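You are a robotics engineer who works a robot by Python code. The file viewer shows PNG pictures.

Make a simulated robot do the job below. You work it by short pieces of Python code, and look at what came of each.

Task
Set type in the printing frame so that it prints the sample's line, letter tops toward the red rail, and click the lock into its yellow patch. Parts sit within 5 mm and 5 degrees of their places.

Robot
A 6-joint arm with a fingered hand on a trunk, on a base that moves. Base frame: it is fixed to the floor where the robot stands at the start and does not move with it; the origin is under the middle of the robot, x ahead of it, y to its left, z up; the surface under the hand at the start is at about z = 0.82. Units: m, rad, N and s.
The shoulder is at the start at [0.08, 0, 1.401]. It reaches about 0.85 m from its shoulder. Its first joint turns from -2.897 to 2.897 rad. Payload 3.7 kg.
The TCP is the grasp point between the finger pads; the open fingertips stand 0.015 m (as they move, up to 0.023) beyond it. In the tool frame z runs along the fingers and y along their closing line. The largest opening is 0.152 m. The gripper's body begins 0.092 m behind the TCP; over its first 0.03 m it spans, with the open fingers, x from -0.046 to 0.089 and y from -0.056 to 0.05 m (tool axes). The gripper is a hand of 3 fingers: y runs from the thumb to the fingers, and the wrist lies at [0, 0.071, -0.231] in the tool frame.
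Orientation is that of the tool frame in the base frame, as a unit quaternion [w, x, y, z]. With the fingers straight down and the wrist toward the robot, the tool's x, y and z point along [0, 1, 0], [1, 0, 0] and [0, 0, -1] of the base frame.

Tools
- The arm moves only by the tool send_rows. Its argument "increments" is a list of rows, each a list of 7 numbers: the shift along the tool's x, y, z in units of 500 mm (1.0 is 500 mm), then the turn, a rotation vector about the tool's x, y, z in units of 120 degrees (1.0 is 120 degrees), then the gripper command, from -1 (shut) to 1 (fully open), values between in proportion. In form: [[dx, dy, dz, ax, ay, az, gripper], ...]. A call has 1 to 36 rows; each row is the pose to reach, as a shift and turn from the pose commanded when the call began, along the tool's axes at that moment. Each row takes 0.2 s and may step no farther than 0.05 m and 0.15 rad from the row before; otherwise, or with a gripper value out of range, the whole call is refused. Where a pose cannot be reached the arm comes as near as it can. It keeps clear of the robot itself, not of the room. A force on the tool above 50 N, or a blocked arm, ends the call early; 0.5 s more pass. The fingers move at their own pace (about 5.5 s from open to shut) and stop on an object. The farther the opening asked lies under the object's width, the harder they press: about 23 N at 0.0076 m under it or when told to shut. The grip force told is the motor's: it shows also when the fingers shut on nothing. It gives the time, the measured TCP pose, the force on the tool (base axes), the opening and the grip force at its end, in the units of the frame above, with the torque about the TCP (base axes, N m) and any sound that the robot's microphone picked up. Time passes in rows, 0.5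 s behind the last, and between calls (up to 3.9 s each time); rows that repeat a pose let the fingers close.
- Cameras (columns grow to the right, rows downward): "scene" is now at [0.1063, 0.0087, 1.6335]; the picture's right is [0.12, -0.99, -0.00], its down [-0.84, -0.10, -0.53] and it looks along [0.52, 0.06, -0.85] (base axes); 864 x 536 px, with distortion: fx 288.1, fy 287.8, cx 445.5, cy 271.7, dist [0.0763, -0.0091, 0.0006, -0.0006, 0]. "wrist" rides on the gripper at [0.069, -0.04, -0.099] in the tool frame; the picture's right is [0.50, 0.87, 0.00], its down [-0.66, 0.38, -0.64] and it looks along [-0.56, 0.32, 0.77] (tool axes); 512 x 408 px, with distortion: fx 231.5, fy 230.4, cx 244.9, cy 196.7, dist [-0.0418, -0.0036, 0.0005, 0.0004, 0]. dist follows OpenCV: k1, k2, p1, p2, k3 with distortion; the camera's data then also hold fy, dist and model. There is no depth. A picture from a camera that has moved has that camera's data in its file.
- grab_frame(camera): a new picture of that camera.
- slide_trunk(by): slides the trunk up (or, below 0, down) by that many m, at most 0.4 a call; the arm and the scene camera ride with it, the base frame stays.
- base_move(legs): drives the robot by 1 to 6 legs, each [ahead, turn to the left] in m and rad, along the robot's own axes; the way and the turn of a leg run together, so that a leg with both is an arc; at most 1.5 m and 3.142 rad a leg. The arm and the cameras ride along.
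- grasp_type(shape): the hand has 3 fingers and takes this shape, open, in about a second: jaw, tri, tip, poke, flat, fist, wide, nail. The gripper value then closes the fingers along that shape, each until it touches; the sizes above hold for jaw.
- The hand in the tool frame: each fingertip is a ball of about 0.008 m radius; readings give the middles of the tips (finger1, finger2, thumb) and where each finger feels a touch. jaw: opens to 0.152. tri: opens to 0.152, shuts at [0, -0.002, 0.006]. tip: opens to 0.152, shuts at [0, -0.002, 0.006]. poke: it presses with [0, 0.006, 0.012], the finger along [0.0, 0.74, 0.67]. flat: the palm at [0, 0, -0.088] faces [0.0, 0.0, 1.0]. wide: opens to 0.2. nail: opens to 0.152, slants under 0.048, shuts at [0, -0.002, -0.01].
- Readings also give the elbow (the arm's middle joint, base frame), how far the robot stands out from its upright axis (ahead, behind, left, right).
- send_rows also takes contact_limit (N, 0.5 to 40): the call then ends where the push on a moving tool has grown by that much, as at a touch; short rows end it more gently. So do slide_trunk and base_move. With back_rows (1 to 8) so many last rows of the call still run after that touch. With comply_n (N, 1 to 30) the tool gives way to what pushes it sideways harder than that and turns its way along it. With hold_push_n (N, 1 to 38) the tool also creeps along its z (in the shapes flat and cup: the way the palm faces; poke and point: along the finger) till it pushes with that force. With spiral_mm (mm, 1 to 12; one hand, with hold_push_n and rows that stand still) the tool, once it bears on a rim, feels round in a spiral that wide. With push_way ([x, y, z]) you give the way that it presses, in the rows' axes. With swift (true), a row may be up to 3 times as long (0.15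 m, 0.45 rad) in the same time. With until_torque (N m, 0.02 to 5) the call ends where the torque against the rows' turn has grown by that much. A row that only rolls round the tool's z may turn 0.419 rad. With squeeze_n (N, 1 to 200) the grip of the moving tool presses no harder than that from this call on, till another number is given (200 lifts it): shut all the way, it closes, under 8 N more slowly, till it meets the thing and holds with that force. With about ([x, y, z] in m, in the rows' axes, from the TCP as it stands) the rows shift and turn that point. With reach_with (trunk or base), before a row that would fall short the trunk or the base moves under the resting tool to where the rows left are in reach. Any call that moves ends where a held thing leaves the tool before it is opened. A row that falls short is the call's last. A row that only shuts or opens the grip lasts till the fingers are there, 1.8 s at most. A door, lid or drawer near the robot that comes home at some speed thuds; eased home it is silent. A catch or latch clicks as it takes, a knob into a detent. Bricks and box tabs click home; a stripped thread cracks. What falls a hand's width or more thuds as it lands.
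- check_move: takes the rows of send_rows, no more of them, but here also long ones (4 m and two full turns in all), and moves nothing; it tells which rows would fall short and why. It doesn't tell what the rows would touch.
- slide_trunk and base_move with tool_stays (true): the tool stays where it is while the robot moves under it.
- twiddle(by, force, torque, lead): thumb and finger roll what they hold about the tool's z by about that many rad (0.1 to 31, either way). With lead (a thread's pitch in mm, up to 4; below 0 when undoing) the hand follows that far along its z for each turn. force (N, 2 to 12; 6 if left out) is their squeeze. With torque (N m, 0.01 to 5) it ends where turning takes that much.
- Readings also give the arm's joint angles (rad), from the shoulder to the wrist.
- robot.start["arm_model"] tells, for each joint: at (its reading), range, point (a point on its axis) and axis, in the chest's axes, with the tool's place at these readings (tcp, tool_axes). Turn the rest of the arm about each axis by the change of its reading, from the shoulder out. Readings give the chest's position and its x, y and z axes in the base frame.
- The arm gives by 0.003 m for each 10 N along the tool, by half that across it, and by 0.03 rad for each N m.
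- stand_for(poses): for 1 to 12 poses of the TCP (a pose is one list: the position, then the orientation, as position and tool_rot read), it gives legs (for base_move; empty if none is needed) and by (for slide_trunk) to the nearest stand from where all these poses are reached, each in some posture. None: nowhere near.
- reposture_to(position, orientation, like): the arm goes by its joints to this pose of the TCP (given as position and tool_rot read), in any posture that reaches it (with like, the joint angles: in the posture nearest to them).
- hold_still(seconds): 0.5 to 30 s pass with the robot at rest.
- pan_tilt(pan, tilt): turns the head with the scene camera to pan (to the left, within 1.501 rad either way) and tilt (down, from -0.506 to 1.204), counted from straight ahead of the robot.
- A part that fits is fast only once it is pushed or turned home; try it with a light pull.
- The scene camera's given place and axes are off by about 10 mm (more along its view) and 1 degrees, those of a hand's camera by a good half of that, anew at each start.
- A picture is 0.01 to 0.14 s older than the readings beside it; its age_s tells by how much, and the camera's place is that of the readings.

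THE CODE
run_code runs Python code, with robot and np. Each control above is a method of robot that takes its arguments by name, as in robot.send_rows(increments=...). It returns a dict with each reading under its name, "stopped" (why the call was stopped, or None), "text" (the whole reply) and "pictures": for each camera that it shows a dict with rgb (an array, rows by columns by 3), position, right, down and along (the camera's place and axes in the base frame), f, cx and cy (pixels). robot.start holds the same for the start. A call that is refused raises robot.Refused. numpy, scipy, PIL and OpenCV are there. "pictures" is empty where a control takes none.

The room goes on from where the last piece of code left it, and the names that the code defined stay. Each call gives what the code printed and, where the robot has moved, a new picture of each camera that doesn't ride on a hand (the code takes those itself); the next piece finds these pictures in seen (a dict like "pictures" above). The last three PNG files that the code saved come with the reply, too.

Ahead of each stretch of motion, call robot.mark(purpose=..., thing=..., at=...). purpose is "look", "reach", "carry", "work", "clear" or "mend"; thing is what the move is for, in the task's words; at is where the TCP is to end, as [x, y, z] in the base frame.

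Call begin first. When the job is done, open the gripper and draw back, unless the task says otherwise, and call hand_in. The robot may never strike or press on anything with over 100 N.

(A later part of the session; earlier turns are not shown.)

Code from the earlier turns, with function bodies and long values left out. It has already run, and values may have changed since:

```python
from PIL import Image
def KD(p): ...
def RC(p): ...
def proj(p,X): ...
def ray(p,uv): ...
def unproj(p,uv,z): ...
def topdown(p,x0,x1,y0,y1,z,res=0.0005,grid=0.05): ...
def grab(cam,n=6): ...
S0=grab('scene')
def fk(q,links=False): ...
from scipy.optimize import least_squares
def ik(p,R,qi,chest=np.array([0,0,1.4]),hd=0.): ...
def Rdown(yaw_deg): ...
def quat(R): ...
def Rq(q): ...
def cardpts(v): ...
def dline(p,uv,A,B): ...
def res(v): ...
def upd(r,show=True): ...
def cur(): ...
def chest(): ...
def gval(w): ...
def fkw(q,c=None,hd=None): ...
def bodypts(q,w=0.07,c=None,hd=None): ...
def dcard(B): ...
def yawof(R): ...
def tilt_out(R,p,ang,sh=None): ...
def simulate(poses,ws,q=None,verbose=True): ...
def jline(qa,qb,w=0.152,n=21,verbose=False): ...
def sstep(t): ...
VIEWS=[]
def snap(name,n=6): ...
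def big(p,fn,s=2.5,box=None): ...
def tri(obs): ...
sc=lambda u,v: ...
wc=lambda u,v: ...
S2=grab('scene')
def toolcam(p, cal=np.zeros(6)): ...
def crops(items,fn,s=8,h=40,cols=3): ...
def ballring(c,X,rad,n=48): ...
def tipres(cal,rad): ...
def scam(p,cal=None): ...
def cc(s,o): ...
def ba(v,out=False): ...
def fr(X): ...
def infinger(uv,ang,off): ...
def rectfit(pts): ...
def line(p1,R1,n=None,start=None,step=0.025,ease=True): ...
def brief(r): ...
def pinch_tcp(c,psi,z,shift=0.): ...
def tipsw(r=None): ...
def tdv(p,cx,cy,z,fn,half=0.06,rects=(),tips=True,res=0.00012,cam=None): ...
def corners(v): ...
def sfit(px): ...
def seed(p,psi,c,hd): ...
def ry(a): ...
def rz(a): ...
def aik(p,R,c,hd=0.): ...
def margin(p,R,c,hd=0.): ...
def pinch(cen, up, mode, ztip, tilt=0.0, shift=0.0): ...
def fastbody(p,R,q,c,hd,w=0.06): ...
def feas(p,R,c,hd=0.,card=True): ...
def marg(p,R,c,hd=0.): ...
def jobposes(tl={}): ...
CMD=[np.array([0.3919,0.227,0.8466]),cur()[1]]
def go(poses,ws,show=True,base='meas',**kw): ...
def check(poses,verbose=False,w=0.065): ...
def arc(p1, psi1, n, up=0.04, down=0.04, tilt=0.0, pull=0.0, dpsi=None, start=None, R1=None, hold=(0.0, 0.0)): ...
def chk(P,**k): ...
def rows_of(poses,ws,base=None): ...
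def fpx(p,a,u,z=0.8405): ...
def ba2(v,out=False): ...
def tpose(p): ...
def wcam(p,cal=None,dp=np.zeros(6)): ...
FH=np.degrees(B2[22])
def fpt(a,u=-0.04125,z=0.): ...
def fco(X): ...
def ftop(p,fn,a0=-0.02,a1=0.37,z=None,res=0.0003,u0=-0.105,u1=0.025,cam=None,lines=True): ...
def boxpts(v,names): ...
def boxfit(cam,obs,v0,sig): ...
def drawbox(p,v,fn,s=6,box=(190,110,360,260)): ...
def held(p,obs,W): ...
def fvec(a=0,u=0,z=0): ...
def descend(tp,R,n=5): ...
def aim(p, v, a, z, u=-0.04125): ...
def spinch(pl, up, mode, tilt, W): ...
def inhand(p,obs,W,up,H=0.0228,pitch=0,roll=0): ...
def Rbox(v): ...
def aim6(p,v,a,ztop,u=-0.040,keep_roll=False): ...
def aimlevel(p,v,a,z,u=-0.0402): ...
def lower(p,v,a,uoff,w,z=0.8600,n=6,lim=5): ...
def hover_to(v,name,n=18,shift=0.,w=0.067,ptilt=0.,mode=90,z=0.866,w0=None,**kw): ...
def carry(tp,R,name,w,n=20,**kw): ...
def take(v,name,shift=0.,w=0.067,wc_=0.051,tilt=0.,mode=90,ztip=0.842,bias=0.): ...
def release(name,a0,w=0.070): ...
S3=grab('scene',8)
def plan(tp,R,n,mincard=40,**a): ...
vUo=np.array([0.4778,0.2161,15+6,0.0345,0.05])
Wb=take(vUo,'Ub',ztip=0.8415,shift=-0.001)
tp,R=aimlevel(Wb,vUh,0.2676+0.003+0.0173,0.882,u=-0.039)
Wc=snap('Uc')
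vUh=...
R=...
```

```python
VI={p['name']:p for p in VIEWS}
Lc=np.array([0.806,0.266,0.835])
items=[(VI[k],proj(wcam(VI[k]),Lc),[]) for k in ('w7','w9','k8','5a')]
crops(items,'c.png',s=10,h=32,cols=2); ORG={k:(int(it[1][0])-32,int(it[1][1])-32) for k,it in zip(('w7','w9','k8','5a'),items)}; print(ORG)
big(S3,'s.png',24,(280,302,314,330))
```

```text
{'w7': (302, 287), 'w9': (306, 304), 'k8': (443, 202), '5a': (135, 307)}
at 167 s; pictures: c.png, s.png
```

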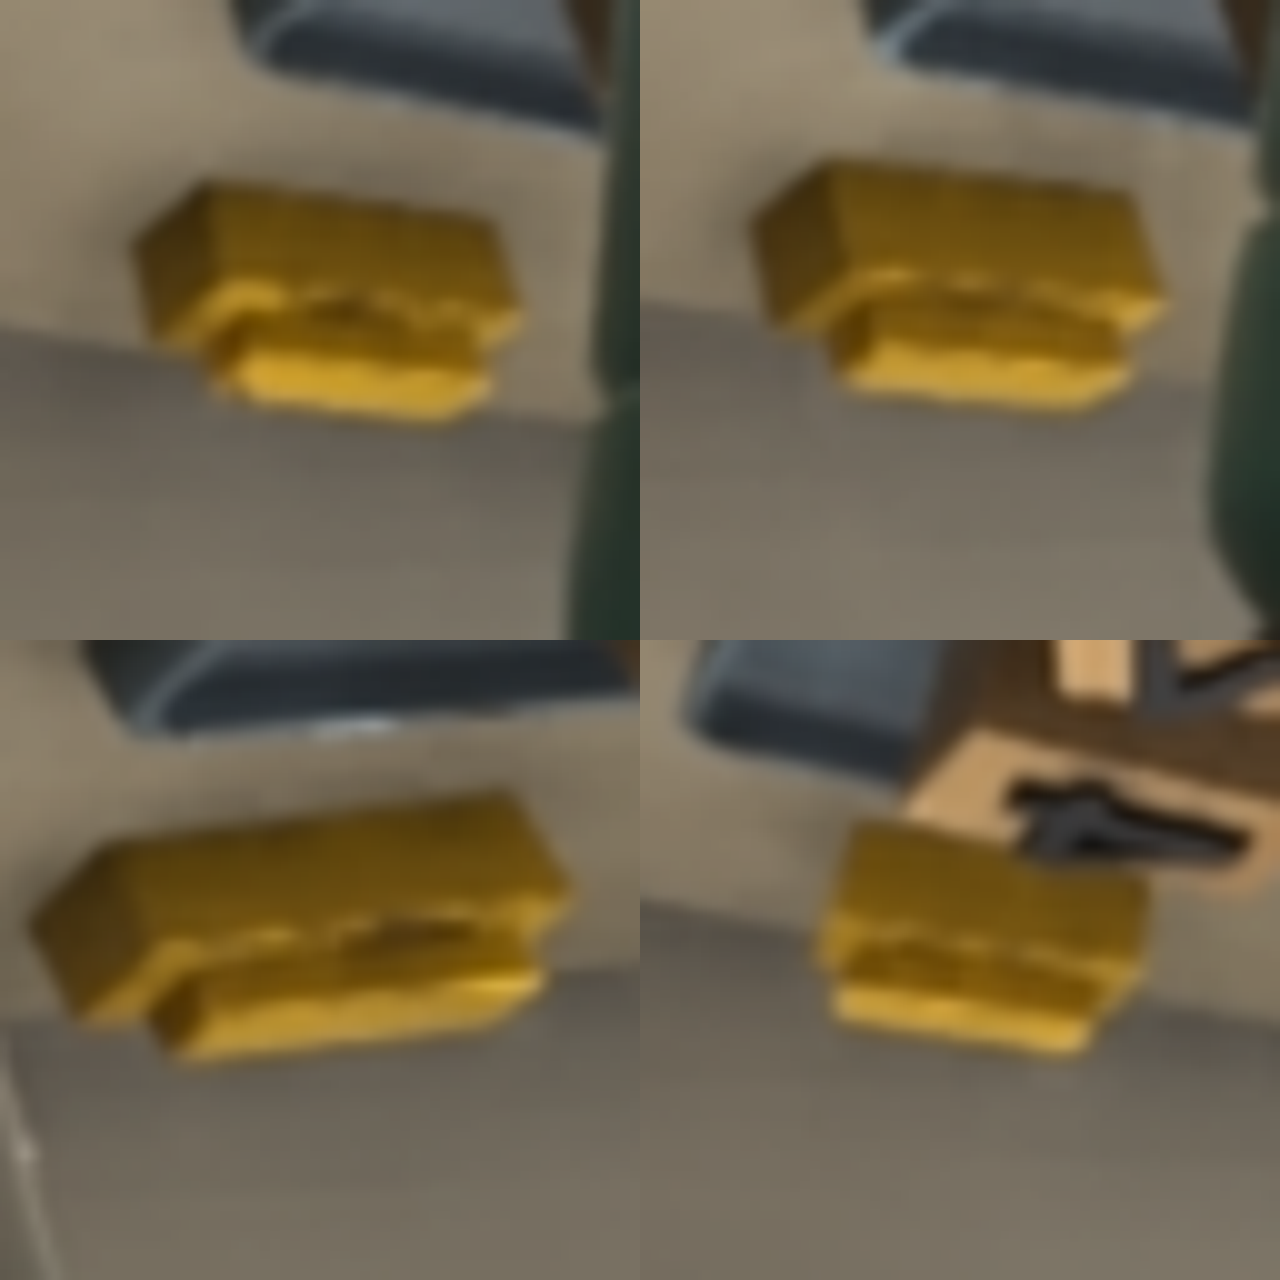

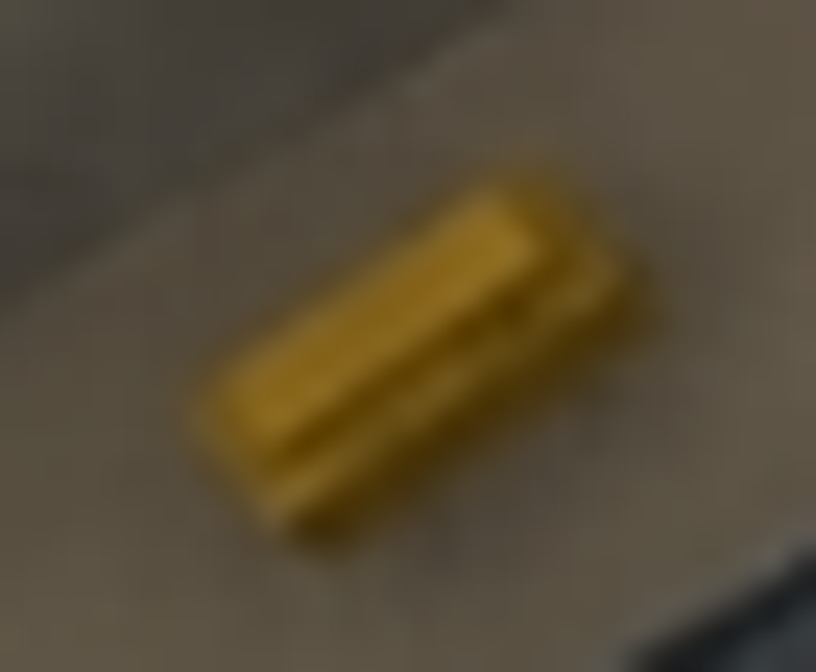

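```python
import inspect
print(cur(), CMD, chest())
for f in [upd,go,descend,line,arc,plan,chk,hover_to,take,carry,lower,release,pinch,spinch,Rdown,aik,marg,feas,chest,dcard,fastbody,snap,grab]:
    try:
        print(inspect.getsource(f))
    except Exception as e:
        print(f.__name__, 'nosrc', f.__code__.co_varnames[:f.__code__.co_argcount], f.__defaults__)
```

```text
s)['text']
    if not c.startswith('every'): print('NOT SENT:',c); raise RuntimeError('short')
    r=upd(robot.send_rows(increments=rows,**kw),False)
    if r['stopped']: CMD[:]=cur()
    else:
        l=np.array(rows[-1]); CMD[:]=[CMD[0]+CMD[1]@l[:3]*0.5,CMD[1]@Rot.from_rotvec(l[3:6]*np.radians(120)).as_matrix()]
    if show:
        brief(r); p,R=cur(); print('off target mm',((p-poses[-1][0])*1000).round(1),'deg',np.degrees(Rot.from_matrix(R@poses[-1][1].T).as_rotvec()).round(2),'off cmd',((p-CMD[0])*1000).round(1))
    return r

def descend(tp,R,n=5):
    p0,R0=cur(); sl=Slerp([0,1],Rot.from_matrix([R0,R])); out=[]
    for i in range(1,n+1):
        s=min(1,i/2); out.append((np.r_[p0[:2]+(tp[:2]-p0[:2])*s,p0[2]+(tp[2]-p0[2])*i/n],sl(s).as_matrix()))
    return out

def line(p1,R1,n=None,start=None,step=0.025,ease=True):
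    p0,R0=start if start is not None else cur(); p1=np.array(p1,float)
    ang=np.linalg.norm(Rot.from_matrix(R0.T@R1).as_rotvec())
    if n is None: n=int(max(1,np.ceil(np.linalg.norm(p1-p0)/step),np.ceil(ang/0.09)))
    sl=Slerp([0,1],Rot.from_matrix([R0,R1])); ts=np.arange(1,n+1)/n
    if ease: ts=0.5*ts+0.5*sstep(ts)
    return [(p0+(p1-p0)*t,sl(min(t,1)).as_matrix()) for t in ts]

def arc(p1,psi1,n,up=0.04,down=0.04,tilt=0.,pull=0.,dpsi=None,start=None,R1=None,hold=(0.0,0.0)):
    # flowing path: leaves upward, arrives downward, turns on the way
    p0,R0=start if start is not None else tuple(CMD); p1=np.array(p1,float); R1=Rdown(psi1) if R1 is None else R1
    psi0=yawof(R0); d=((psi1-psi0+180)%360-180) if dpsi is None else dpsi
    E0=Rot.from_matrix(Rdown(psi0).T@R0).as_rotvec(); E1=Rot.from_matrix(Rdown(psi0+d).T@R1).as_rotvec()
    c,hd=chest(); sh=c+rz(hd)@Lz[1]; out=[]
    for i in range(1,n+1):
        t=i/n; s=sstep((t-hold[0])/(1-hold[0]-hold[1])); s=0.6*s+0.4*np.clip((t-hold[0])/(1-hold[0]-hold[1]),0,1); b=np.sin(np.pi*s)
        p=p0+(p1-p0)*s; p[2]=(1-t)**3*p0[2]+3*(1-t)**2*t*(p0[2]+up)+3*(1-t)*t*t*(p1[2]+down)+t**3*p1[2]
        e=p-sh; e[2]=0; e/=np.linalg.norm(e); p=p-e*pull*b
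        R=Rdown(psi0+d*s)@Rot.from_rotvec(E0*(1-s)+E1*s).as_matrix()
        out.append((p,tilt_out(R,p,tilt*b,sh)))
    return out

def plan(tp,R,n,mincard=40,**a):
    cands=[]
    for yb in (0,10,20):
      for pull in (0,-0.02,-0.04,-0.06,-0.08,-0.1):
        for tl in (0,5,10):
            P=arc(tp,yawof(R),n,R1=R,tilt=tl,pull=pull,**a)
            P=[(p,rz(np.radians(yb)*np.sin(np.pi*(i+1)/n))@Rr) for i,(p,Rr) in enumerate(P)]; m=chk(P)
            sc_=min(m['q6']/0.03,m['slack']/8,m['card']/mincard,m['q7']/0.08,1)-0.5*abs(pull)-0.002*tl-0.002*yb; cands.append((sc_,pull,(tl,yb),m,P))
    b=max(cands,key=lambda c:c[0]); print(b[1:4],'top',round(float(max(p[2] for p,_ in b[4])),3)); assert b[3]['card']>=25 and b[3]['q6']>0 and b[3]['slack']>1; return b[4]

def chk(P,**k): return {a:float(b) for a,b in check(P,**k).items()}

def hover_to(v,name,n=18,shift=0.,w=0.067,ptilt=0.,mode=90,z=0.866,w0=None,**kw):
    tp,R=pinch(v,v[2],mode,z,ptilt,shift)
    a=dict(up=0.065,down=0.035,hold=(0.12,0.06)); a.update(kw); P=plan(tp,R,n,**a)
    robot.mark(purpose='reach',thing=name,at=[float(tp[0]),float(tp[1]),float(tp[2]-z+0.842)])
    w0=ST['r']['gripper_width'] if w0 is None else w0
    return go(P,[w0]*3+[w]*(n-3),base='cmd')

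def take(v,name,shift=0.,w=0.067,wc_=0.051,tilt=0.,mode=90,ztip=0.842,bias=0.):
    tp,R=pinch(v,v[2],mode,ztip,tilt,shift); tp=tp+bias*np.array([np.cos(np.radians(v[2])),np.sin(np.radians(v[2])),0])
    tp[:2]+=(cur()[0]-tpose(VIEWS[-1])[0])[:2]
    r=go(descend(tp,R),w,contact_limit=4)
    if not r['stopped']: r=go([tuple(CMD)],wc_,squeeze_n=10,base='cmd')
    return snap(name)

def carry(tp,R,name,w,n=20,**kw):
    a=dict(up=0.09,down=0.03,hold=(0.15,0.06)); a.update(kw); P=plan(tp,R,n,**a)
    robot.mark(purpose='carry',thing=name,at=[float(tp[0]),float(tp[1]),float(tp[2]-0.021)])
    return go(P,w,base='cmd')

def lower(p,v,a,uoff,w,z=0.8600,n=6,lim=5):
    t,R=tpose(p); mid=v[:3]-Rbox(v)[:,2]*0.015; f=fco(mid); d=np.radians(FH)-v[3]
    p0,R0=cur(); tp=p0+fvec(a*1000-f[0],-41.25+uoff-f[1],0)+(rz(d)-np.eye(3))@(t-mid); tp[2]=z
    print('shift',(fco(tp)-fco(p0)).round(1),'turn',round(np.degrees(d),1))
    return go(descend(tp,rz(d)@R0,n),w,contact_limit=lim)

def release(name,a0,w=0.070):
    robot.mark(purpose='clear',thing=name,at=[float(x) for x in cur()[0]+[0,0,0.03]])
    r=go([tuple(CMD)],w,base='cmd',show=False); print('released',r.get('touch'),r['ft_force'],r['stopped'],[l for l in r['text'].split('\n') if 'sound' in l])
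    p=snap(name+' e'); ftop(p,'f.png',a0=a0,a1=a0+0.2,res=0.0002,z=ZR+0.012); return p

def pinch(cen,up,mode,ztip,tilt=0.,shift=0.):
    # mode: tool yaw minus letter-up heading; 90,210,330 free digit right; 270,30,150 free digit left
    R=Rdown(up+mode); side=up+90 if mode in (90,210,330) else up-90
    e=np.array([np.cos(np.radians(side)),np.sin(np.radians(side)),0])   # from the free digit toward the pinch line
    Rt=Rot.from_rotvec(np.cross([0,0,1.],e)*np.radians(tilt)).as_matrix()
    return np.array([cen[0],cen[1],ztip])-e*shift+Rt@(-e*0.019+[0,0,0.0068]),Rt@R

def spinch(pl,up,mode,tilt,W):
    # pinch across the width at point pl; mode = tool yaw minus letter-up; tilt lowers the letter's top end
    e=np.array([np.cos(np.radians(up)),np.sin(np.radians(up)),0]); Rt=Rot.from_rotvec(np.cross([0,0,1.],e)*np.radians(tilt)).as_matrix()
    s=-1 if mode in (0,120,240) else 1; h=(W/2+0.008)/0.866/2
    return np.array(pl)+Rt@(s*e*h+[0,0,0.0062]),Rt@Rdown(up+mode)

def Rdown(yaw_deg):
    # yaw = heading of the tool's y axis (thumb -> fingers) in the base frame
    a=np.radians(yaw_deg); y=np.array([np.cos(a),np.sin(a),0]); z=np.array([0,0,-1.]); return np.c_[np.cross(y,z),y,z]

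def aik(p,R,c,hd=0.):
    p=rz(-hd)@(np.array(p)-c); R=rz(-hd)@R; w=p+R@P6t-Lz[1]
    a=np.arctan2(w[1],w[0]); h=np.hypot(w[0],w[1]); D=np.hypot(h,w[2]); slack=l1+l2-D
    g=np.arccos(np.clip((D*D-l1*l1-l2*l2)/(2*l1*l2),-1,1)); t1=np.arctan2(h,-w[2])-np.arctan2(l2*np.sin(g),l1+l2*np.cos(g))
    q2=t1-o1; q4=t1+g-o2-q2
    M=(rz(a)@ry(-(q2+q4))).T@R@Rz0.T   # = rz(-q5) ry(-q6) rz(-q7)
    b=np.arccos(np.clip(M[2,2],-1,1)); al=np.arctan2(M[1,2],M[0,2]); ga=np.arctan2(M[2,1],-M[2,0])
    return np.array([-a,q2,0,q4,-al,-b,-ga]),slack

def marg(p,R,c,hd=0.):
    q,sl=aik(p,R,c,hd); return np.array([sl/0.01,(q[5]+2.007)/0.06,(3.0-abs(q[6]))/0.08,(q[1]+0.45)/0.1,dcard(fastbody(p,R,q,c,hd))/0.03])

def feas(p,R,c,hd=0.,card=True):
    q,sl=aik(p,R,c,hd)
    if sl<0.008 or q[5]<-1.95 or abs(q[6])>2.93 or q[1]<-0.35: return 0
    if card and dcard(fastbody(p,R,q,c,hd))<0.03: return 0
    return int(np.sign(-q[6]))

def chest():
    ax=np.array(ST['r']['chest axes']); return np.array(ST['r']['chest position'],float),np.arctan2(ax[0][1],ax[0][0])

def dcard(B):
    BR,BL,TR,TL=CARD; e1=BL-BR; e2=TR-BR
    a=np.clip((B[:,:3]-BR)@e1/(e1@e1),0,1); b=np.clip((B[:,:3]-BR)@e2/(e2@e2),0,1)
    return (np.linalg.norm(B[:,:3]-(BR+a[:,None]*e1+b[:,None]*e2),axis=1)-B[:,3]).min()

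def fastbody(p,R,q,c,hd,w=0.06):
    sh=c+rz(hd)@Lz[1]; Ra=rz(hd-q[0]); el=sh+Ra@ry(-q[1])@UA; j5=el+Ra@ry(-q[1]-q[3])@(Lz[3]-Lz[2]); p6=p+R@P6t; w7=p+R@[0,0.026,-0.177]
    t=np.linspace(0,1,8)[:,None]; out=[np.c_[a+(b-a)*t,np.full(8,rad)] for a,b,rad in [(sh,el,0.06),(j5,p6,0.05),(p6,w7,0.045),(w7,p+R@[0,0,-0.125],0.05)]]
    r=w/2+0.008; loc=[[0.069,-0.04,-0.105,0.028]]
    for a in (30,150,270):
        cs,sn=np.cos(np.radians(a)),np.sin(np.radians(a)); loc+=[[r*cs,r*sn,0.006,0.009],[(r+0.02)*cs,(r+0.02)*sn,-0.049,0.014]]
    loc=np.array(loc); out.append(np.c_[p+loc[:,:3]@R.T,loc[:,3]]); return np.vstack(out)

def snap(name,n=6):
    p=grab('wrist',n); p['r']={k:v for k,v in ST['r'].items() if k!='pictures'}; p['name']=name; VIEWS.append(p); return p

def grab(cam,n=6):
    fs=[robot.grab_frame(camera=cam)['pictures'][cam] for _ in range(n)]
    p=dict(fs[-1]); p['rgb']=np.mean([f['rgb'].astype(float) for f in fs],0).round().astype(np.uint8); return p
at 167 s; pictures: none, as the robot has not moved
```

```python
print(cur(), chest())
ps=grab('scene',6); big(ps,'s.png',2)
```

```text
(array([ 0.7473, -0.256 ,  0.8586]), array([[-0.9573, -0.2889, -0.0065],
       [-0.289 ,  0.9573,  0.0031],
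       [ 0.0054,  0.0048, -1.    ]])) (array([ 0.2245, -0.0461,  1.4717]), np.float64(-0.407360268666208))
at 167 s; pictures: s.png
```

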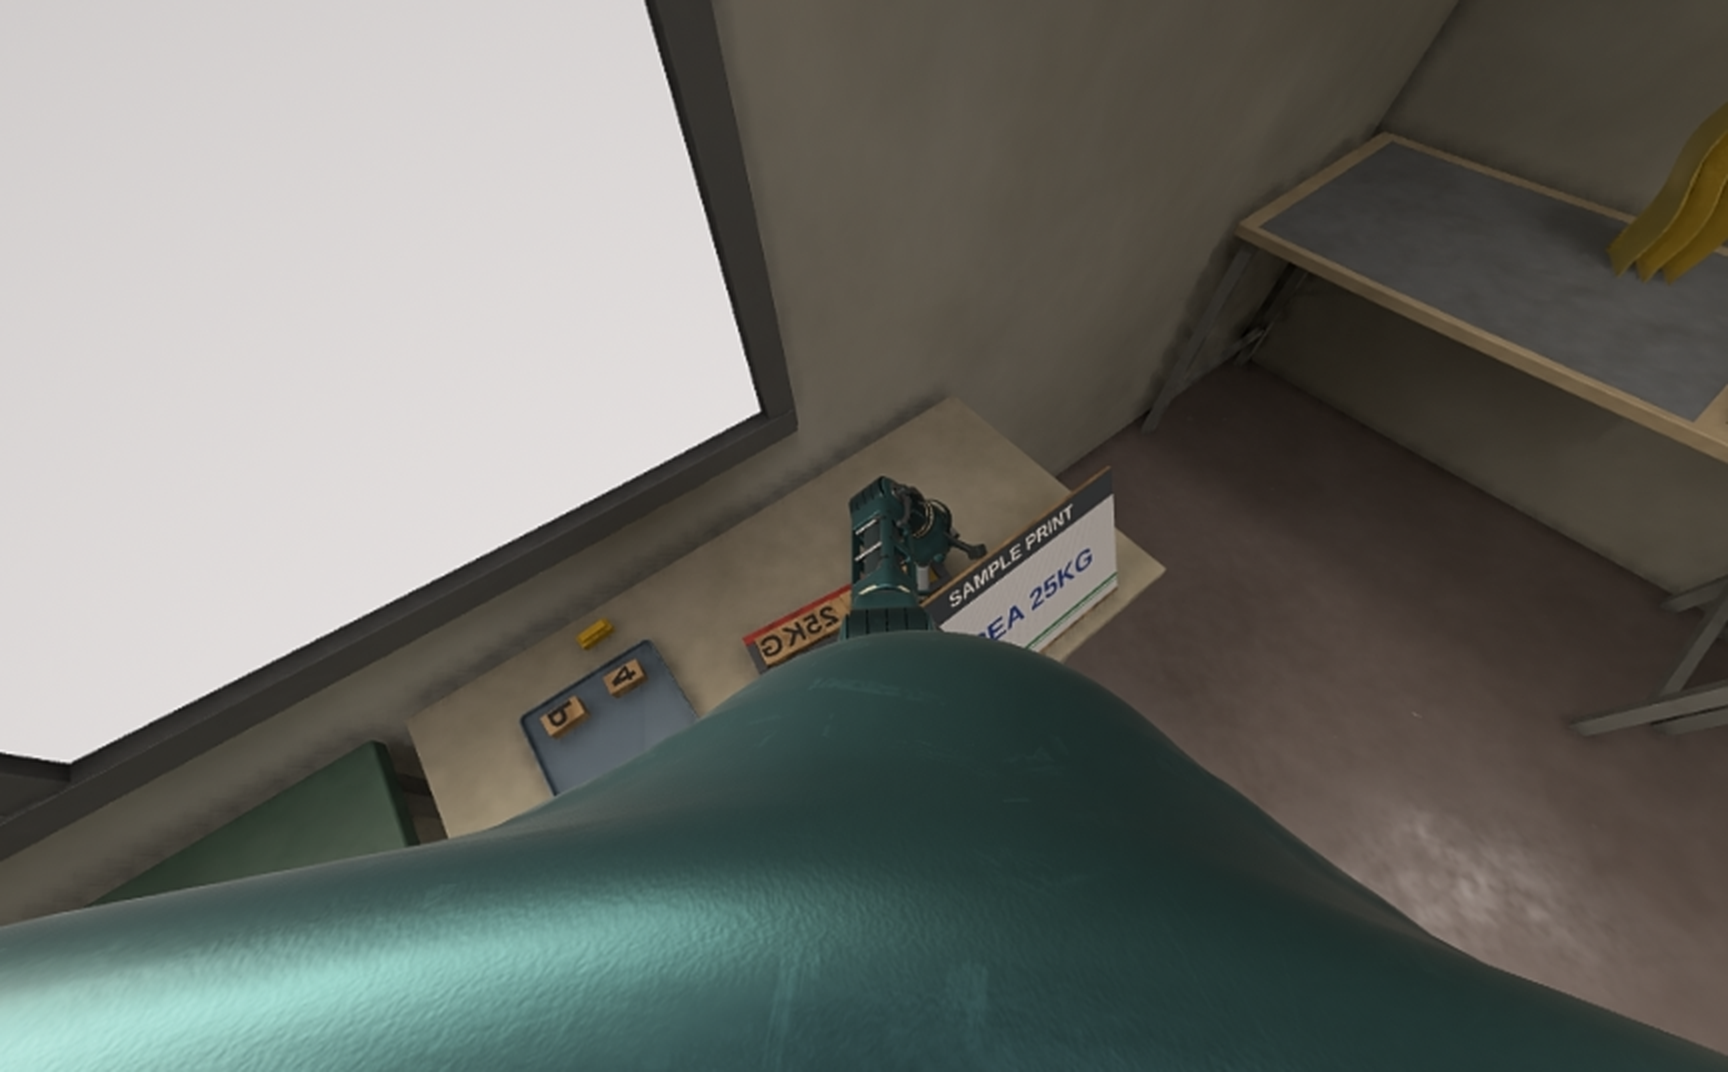

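```python
print(list(VI)); 
ims=[]
for k in ORG:
    o=ORG[k]; im=Image.fromarray(VI[k]['rgb']).crop((o[0],o[1],o[0]+64,o[1]+64)).resize((640,640),Image.BICUBIC); ims.append(np.array(im))
    c=wcam(VI[k]); print(k,c['position'].round(3))
Image.fromarray(np.vstack([np.hstack(ims[:2]),np.hstack(ims[2:])])).save('a.png')
p=snap('now'); big(p,'w.png',2.5)
big(ps,'s.png',16,(270,295,325,340))
```

```text
['start', 'w1', 'w2', 'w3', 'w4', 'w5', 'w6', 'w7', 'w8', 'w9', 'k1', 'k2', 'k3', 'k4', 'k5', 'k6', 'k7', 'k8', 'k9', 'k10', '5a', '5b', '5c', '5d', '5e', '2a', '2b', '2c', '2d', '2e', '_a', '_b', '_c', '_d', 'blank space e', 'Aa', 'Ab', 'Ac', 'type A e', 'Ad', 'Ea', 'Eb', 'Ec', 'type E e', 'Ed', 'Ra', 'Rb', 'Rc', 'type R e', 'Rd', 'Ua', 'Ub', 'Uc', 'type U e', 'Ud']
w7 [ 0.635 -0.069  0.976]
w9 [ 0.636 -0.065  0.953]
k8 [ 0.624 -0.073  0.955]
5a [0.442 0.037 0.968]
at 167 s; pictures: a.png, w.png, s.png
```

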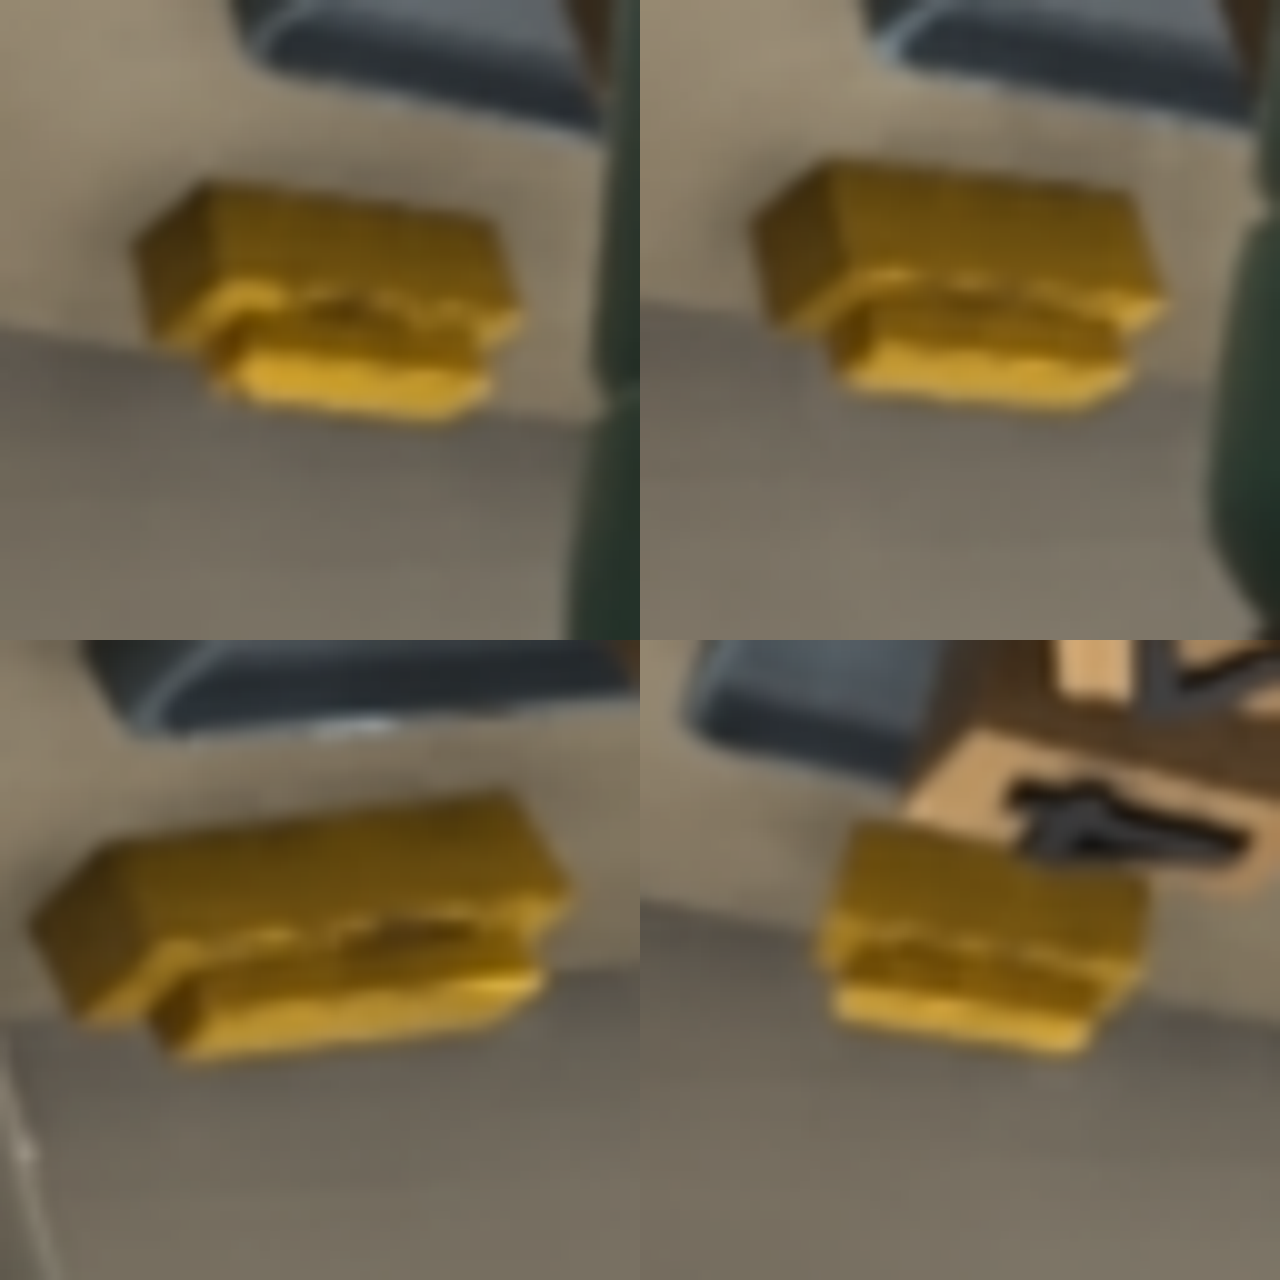

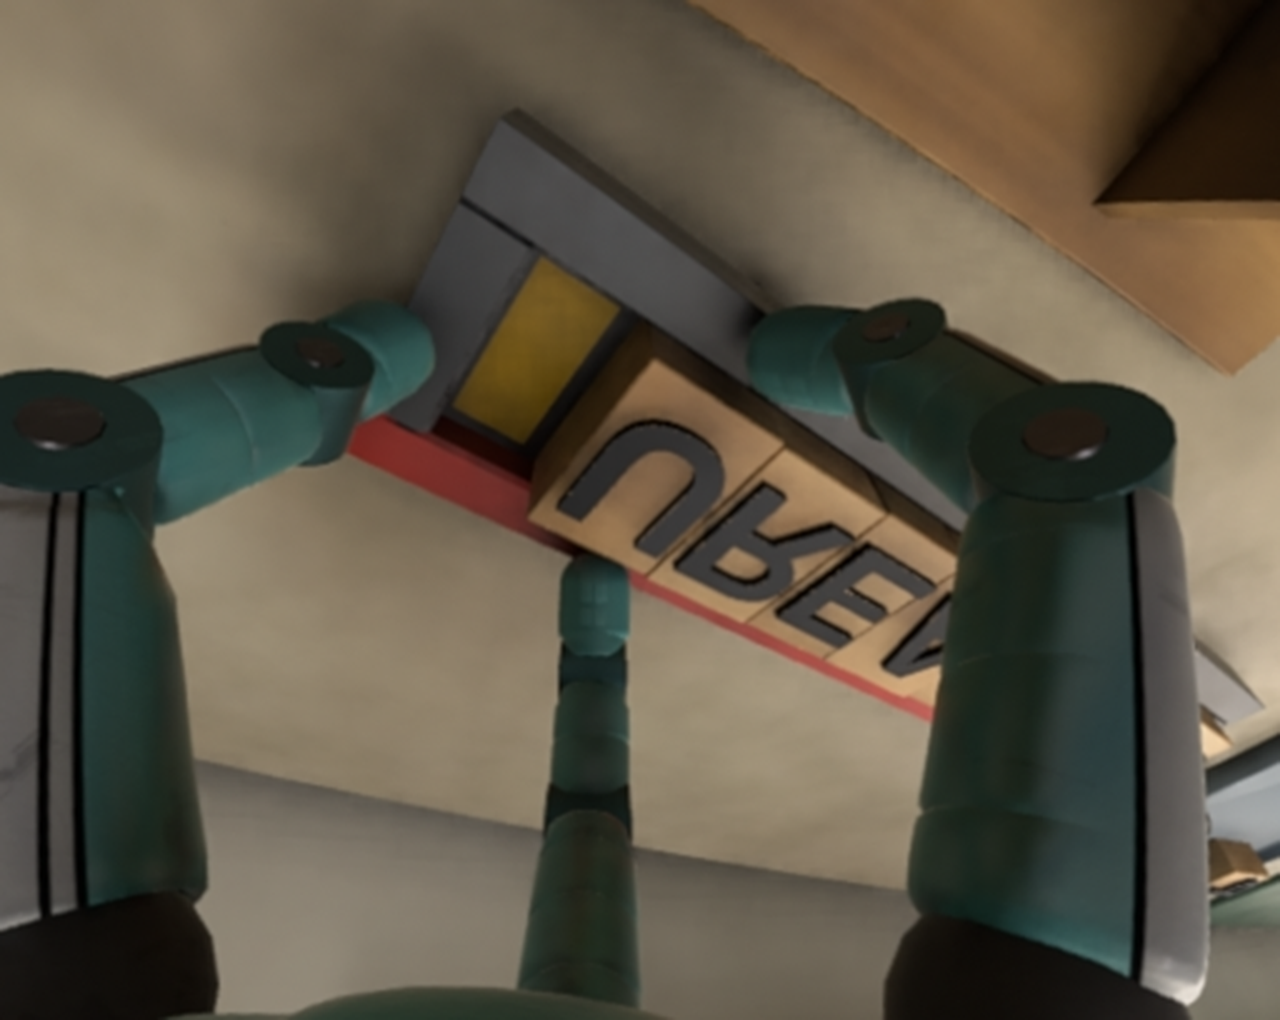

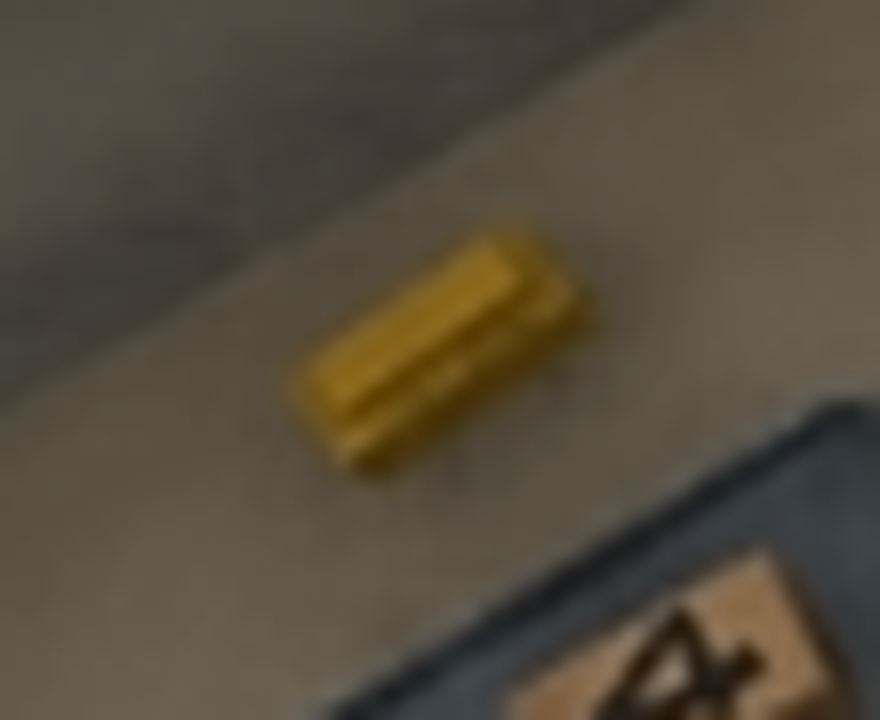

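```python
LO={'w7':{'b-+':(132,245),'b--':(208,178),'b+-':(492,218),'t--':(228,283),'t+-':(527,312),'t-+':(152,345),'r--':(243,352),'r+-':(497,378),'r++':(447,424),'r-+':(213,392)},
'w9':{'b-+':(110,215),'b--':(188,155),'b+-':(490,193),'t--':(220,272),'t+-':(532,298),'t-+':(135,328),'r--':(240,345),'r+-':(495,372),'r++':(448,412),'r-+':(200,385)},
'k8':{'b-+':(25,280),'b--':(108,202),'b+-':(510,148),'t--':(165,305),'t+-':(578,250),'t-+':(78,388),'r--':(215,368),'r+-':(550,335),'r++':(500,385),'r-+':(172,425)}}
def lockloc(s,names):
    L,W,H,l,w,h=s; out=[]
    for n in names:
        a=1 if n[1]=='+' else -1; b=1 if n[2]=='+' else -1
        out.append({'b':[a*L/2,-b*W/2,0],'t':[a*L/2,-b*W/2,H],'f':[a*l/2,-b*w/2,H],'r':[a*l/2,-b*w/2,H+h]}[n[0]])
    return np.array(out)
def res(x):
    o=[]
    for i,k in enumerate(LO):
        names=list(LO[k]); uv=np.array([LO[k][n] for n in names])/10-0.5+ORG[k]
        X=lockloc(x[4:10],names)@rz(x[3]).T+x[:3]
        o.append((proj(wcam(VI[k]),X)+x[10+2*i:12+2*i]-uv).ravel()/0.4)
    return np.r_[np.concatenate(o),x[10:]/1.5,(x[:3]-[0.806,0.266,0.818])/[0.005,0.005,0.001]]
r=least_squares(res,np.r_[0.806,0.266,0.818,np.radians(114),.05,.024,.02,.04,.012,.01,np.zeros(6)],x_scale=0.001)
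x=r.x; print(x[:3],np.degrees(x[3]),x[4:10]*1000,x[10:],np.sqrt(np.mean(r.fun**2)))
print(np.sqrt(np.diag(np.linalg.inv(r.jac.T@r.jac)))[:10]*1000)
LK=x.copy()
tdv(ps,0.79,0.26,0.838,'a.png',half=0.12,tips=False,res=0.00025,cam=scam(ps))
ftop(p,'f.png',a0=0.22,a1=0.37,res=0.00015)
```

```text
[0.8062 0.2669 0.8181] 117.61757524607388 [48.4055 23.5443 14.9825 39.3716 12.9901  8.1082] [ 0.7277  0.9883 -0.0029  0.1584 -0.6389  0.2949] 0.837289077601816
[1.7741 2.79   0.9095 8.4915 0.4864 0.5095 0.2586 0.4685 0.5125 0.2319]
at 167 s; pictures: a.png, f.png
```

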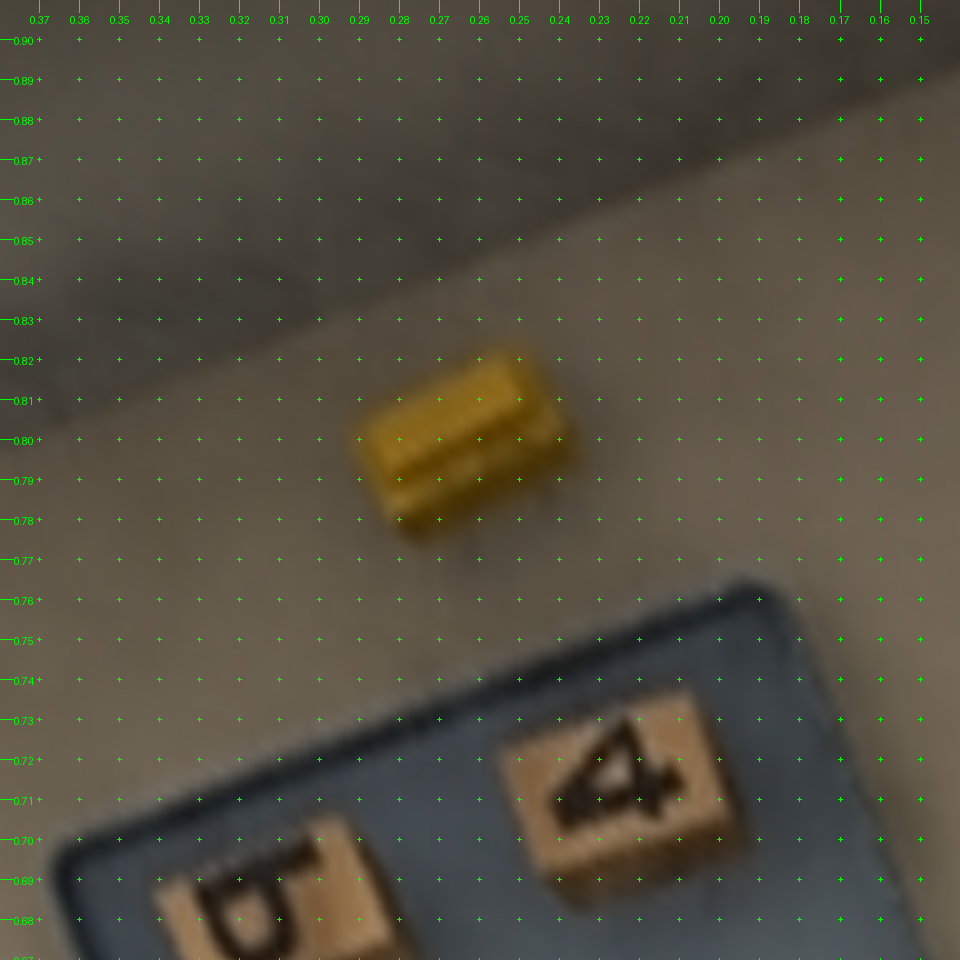

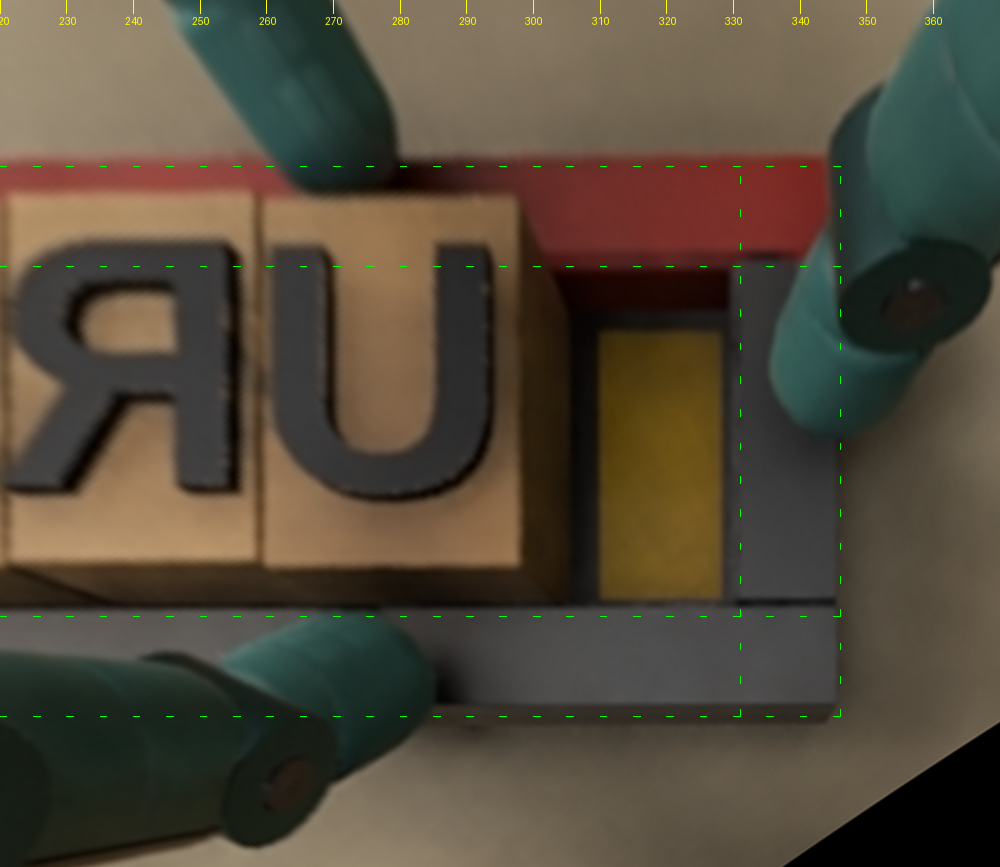

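```python
big(ps,'s.png',8,(460,170,620,270))
big(ps,'a.png',6,(160,190,420,400))
c=scam(ps); e=np.array([np.cos(np.radians(21.3)),np.sin(np.radians(21.3)),0])
for uv,z in [((1060,472),0),((1143,420),0),((950,398),0.818),((408,720),0.818)]:
    X=unproj(c,np.array(uv)/2-0.25,z); print(X,X@e)
print(LK[:3]@e)
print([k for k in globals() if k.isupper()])
```

```text
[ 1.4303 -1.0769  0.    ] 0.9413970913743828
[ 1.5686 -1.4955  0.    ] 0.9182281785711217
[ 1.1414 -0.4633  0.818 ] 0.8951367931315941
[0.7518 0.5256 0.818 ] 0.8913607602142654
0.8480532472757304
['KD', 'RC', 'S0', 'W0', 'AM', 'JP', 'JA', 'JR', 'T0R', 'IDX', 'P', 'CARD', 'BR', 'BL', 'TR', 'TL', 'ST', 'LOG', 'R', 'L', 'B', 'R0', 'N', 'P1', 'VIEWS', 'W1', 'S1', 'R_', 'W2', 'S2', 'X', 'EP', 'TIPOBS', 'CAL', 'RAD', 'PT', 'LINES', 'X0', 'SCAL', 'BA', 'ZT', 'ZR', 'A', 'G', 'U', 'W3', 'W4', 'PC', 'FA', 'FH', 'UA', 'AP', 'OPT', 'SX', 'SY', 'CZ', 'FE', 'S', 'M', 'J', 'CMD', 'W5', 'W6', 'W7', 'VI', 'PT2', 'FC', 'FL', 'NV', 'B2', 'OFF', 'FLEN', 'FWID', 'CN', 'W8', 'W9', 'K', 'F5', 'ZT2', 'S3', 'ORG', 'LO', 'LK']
at 167 s; pictures: s.png, a.png
```

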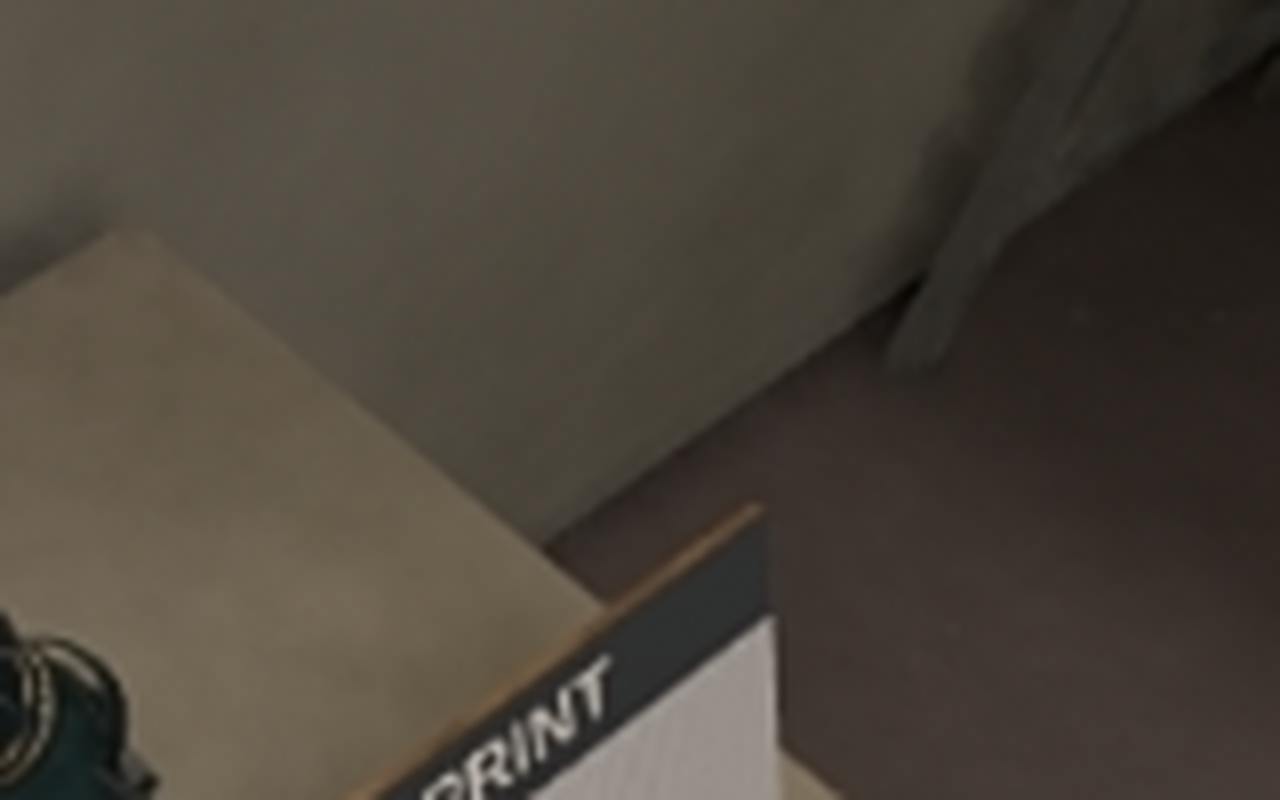

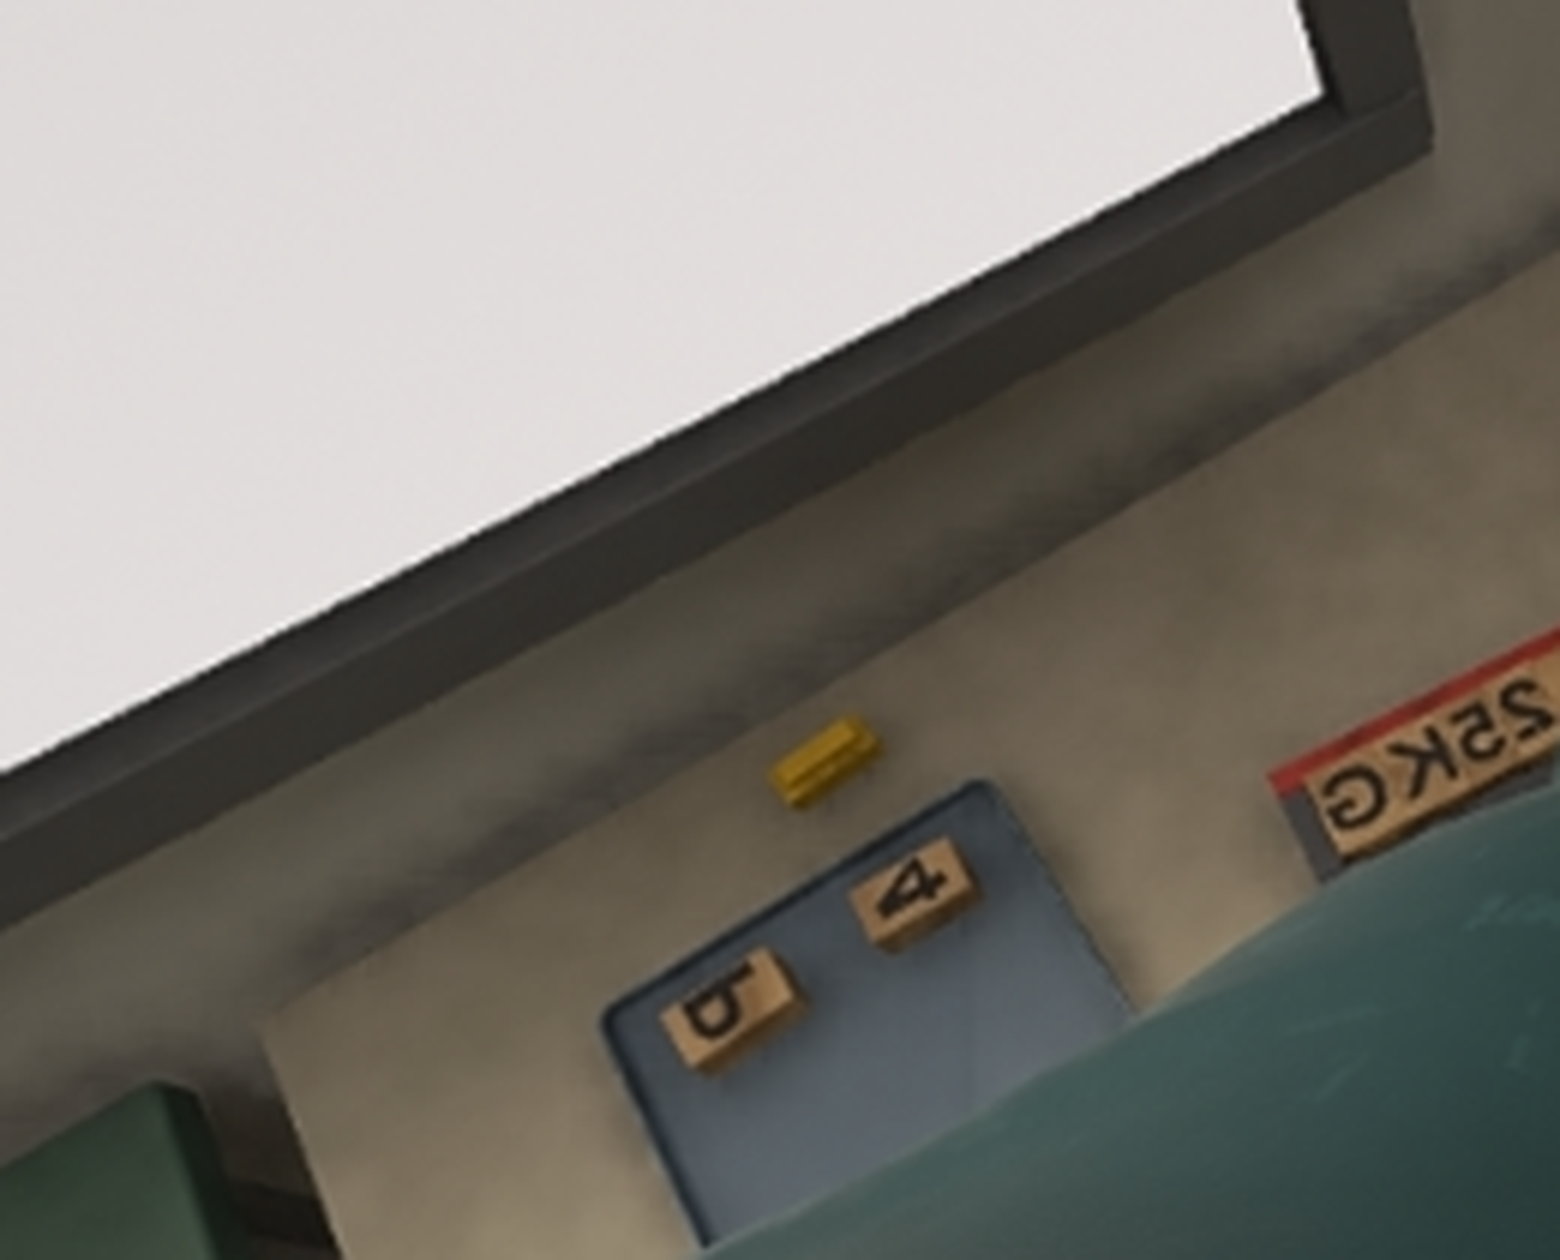

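```python
for n in ['S0','S1','S2','S3']:
    s=globals()[n]
    try: print(n,s['position'],s['along'])
    except Exception as ex: print(n,type(s))
big(S0,'s.png',2)
big(S2,'a.png',2)
ks=['start','w1','w2','w3','w4','w5','w6','w7','k1','k8','5a','Ua']
Image.fromarray(np.vstack([np.hstack([VI[k]['rgb'] for k in ks[i:i+4]]) for i in (0,4,8)])).save('w.png')
```

```text
S0 [0.1063 0.0087 1.6335] [ 0.5242  0.0608 -0.8494]
S1 [0.1063 0.0091 1.6345] [ 0.5241  0.0606 -0.8495]
S2 [0.1062 0.0088 1.6336] [ 0.5242  0.0607 -0.8494]
S3 [ 0.326  -0.0798  1.7059] [ 0.5053 -0.152  -0.8494]
at 167 s; pictures: s.png, a.png
```

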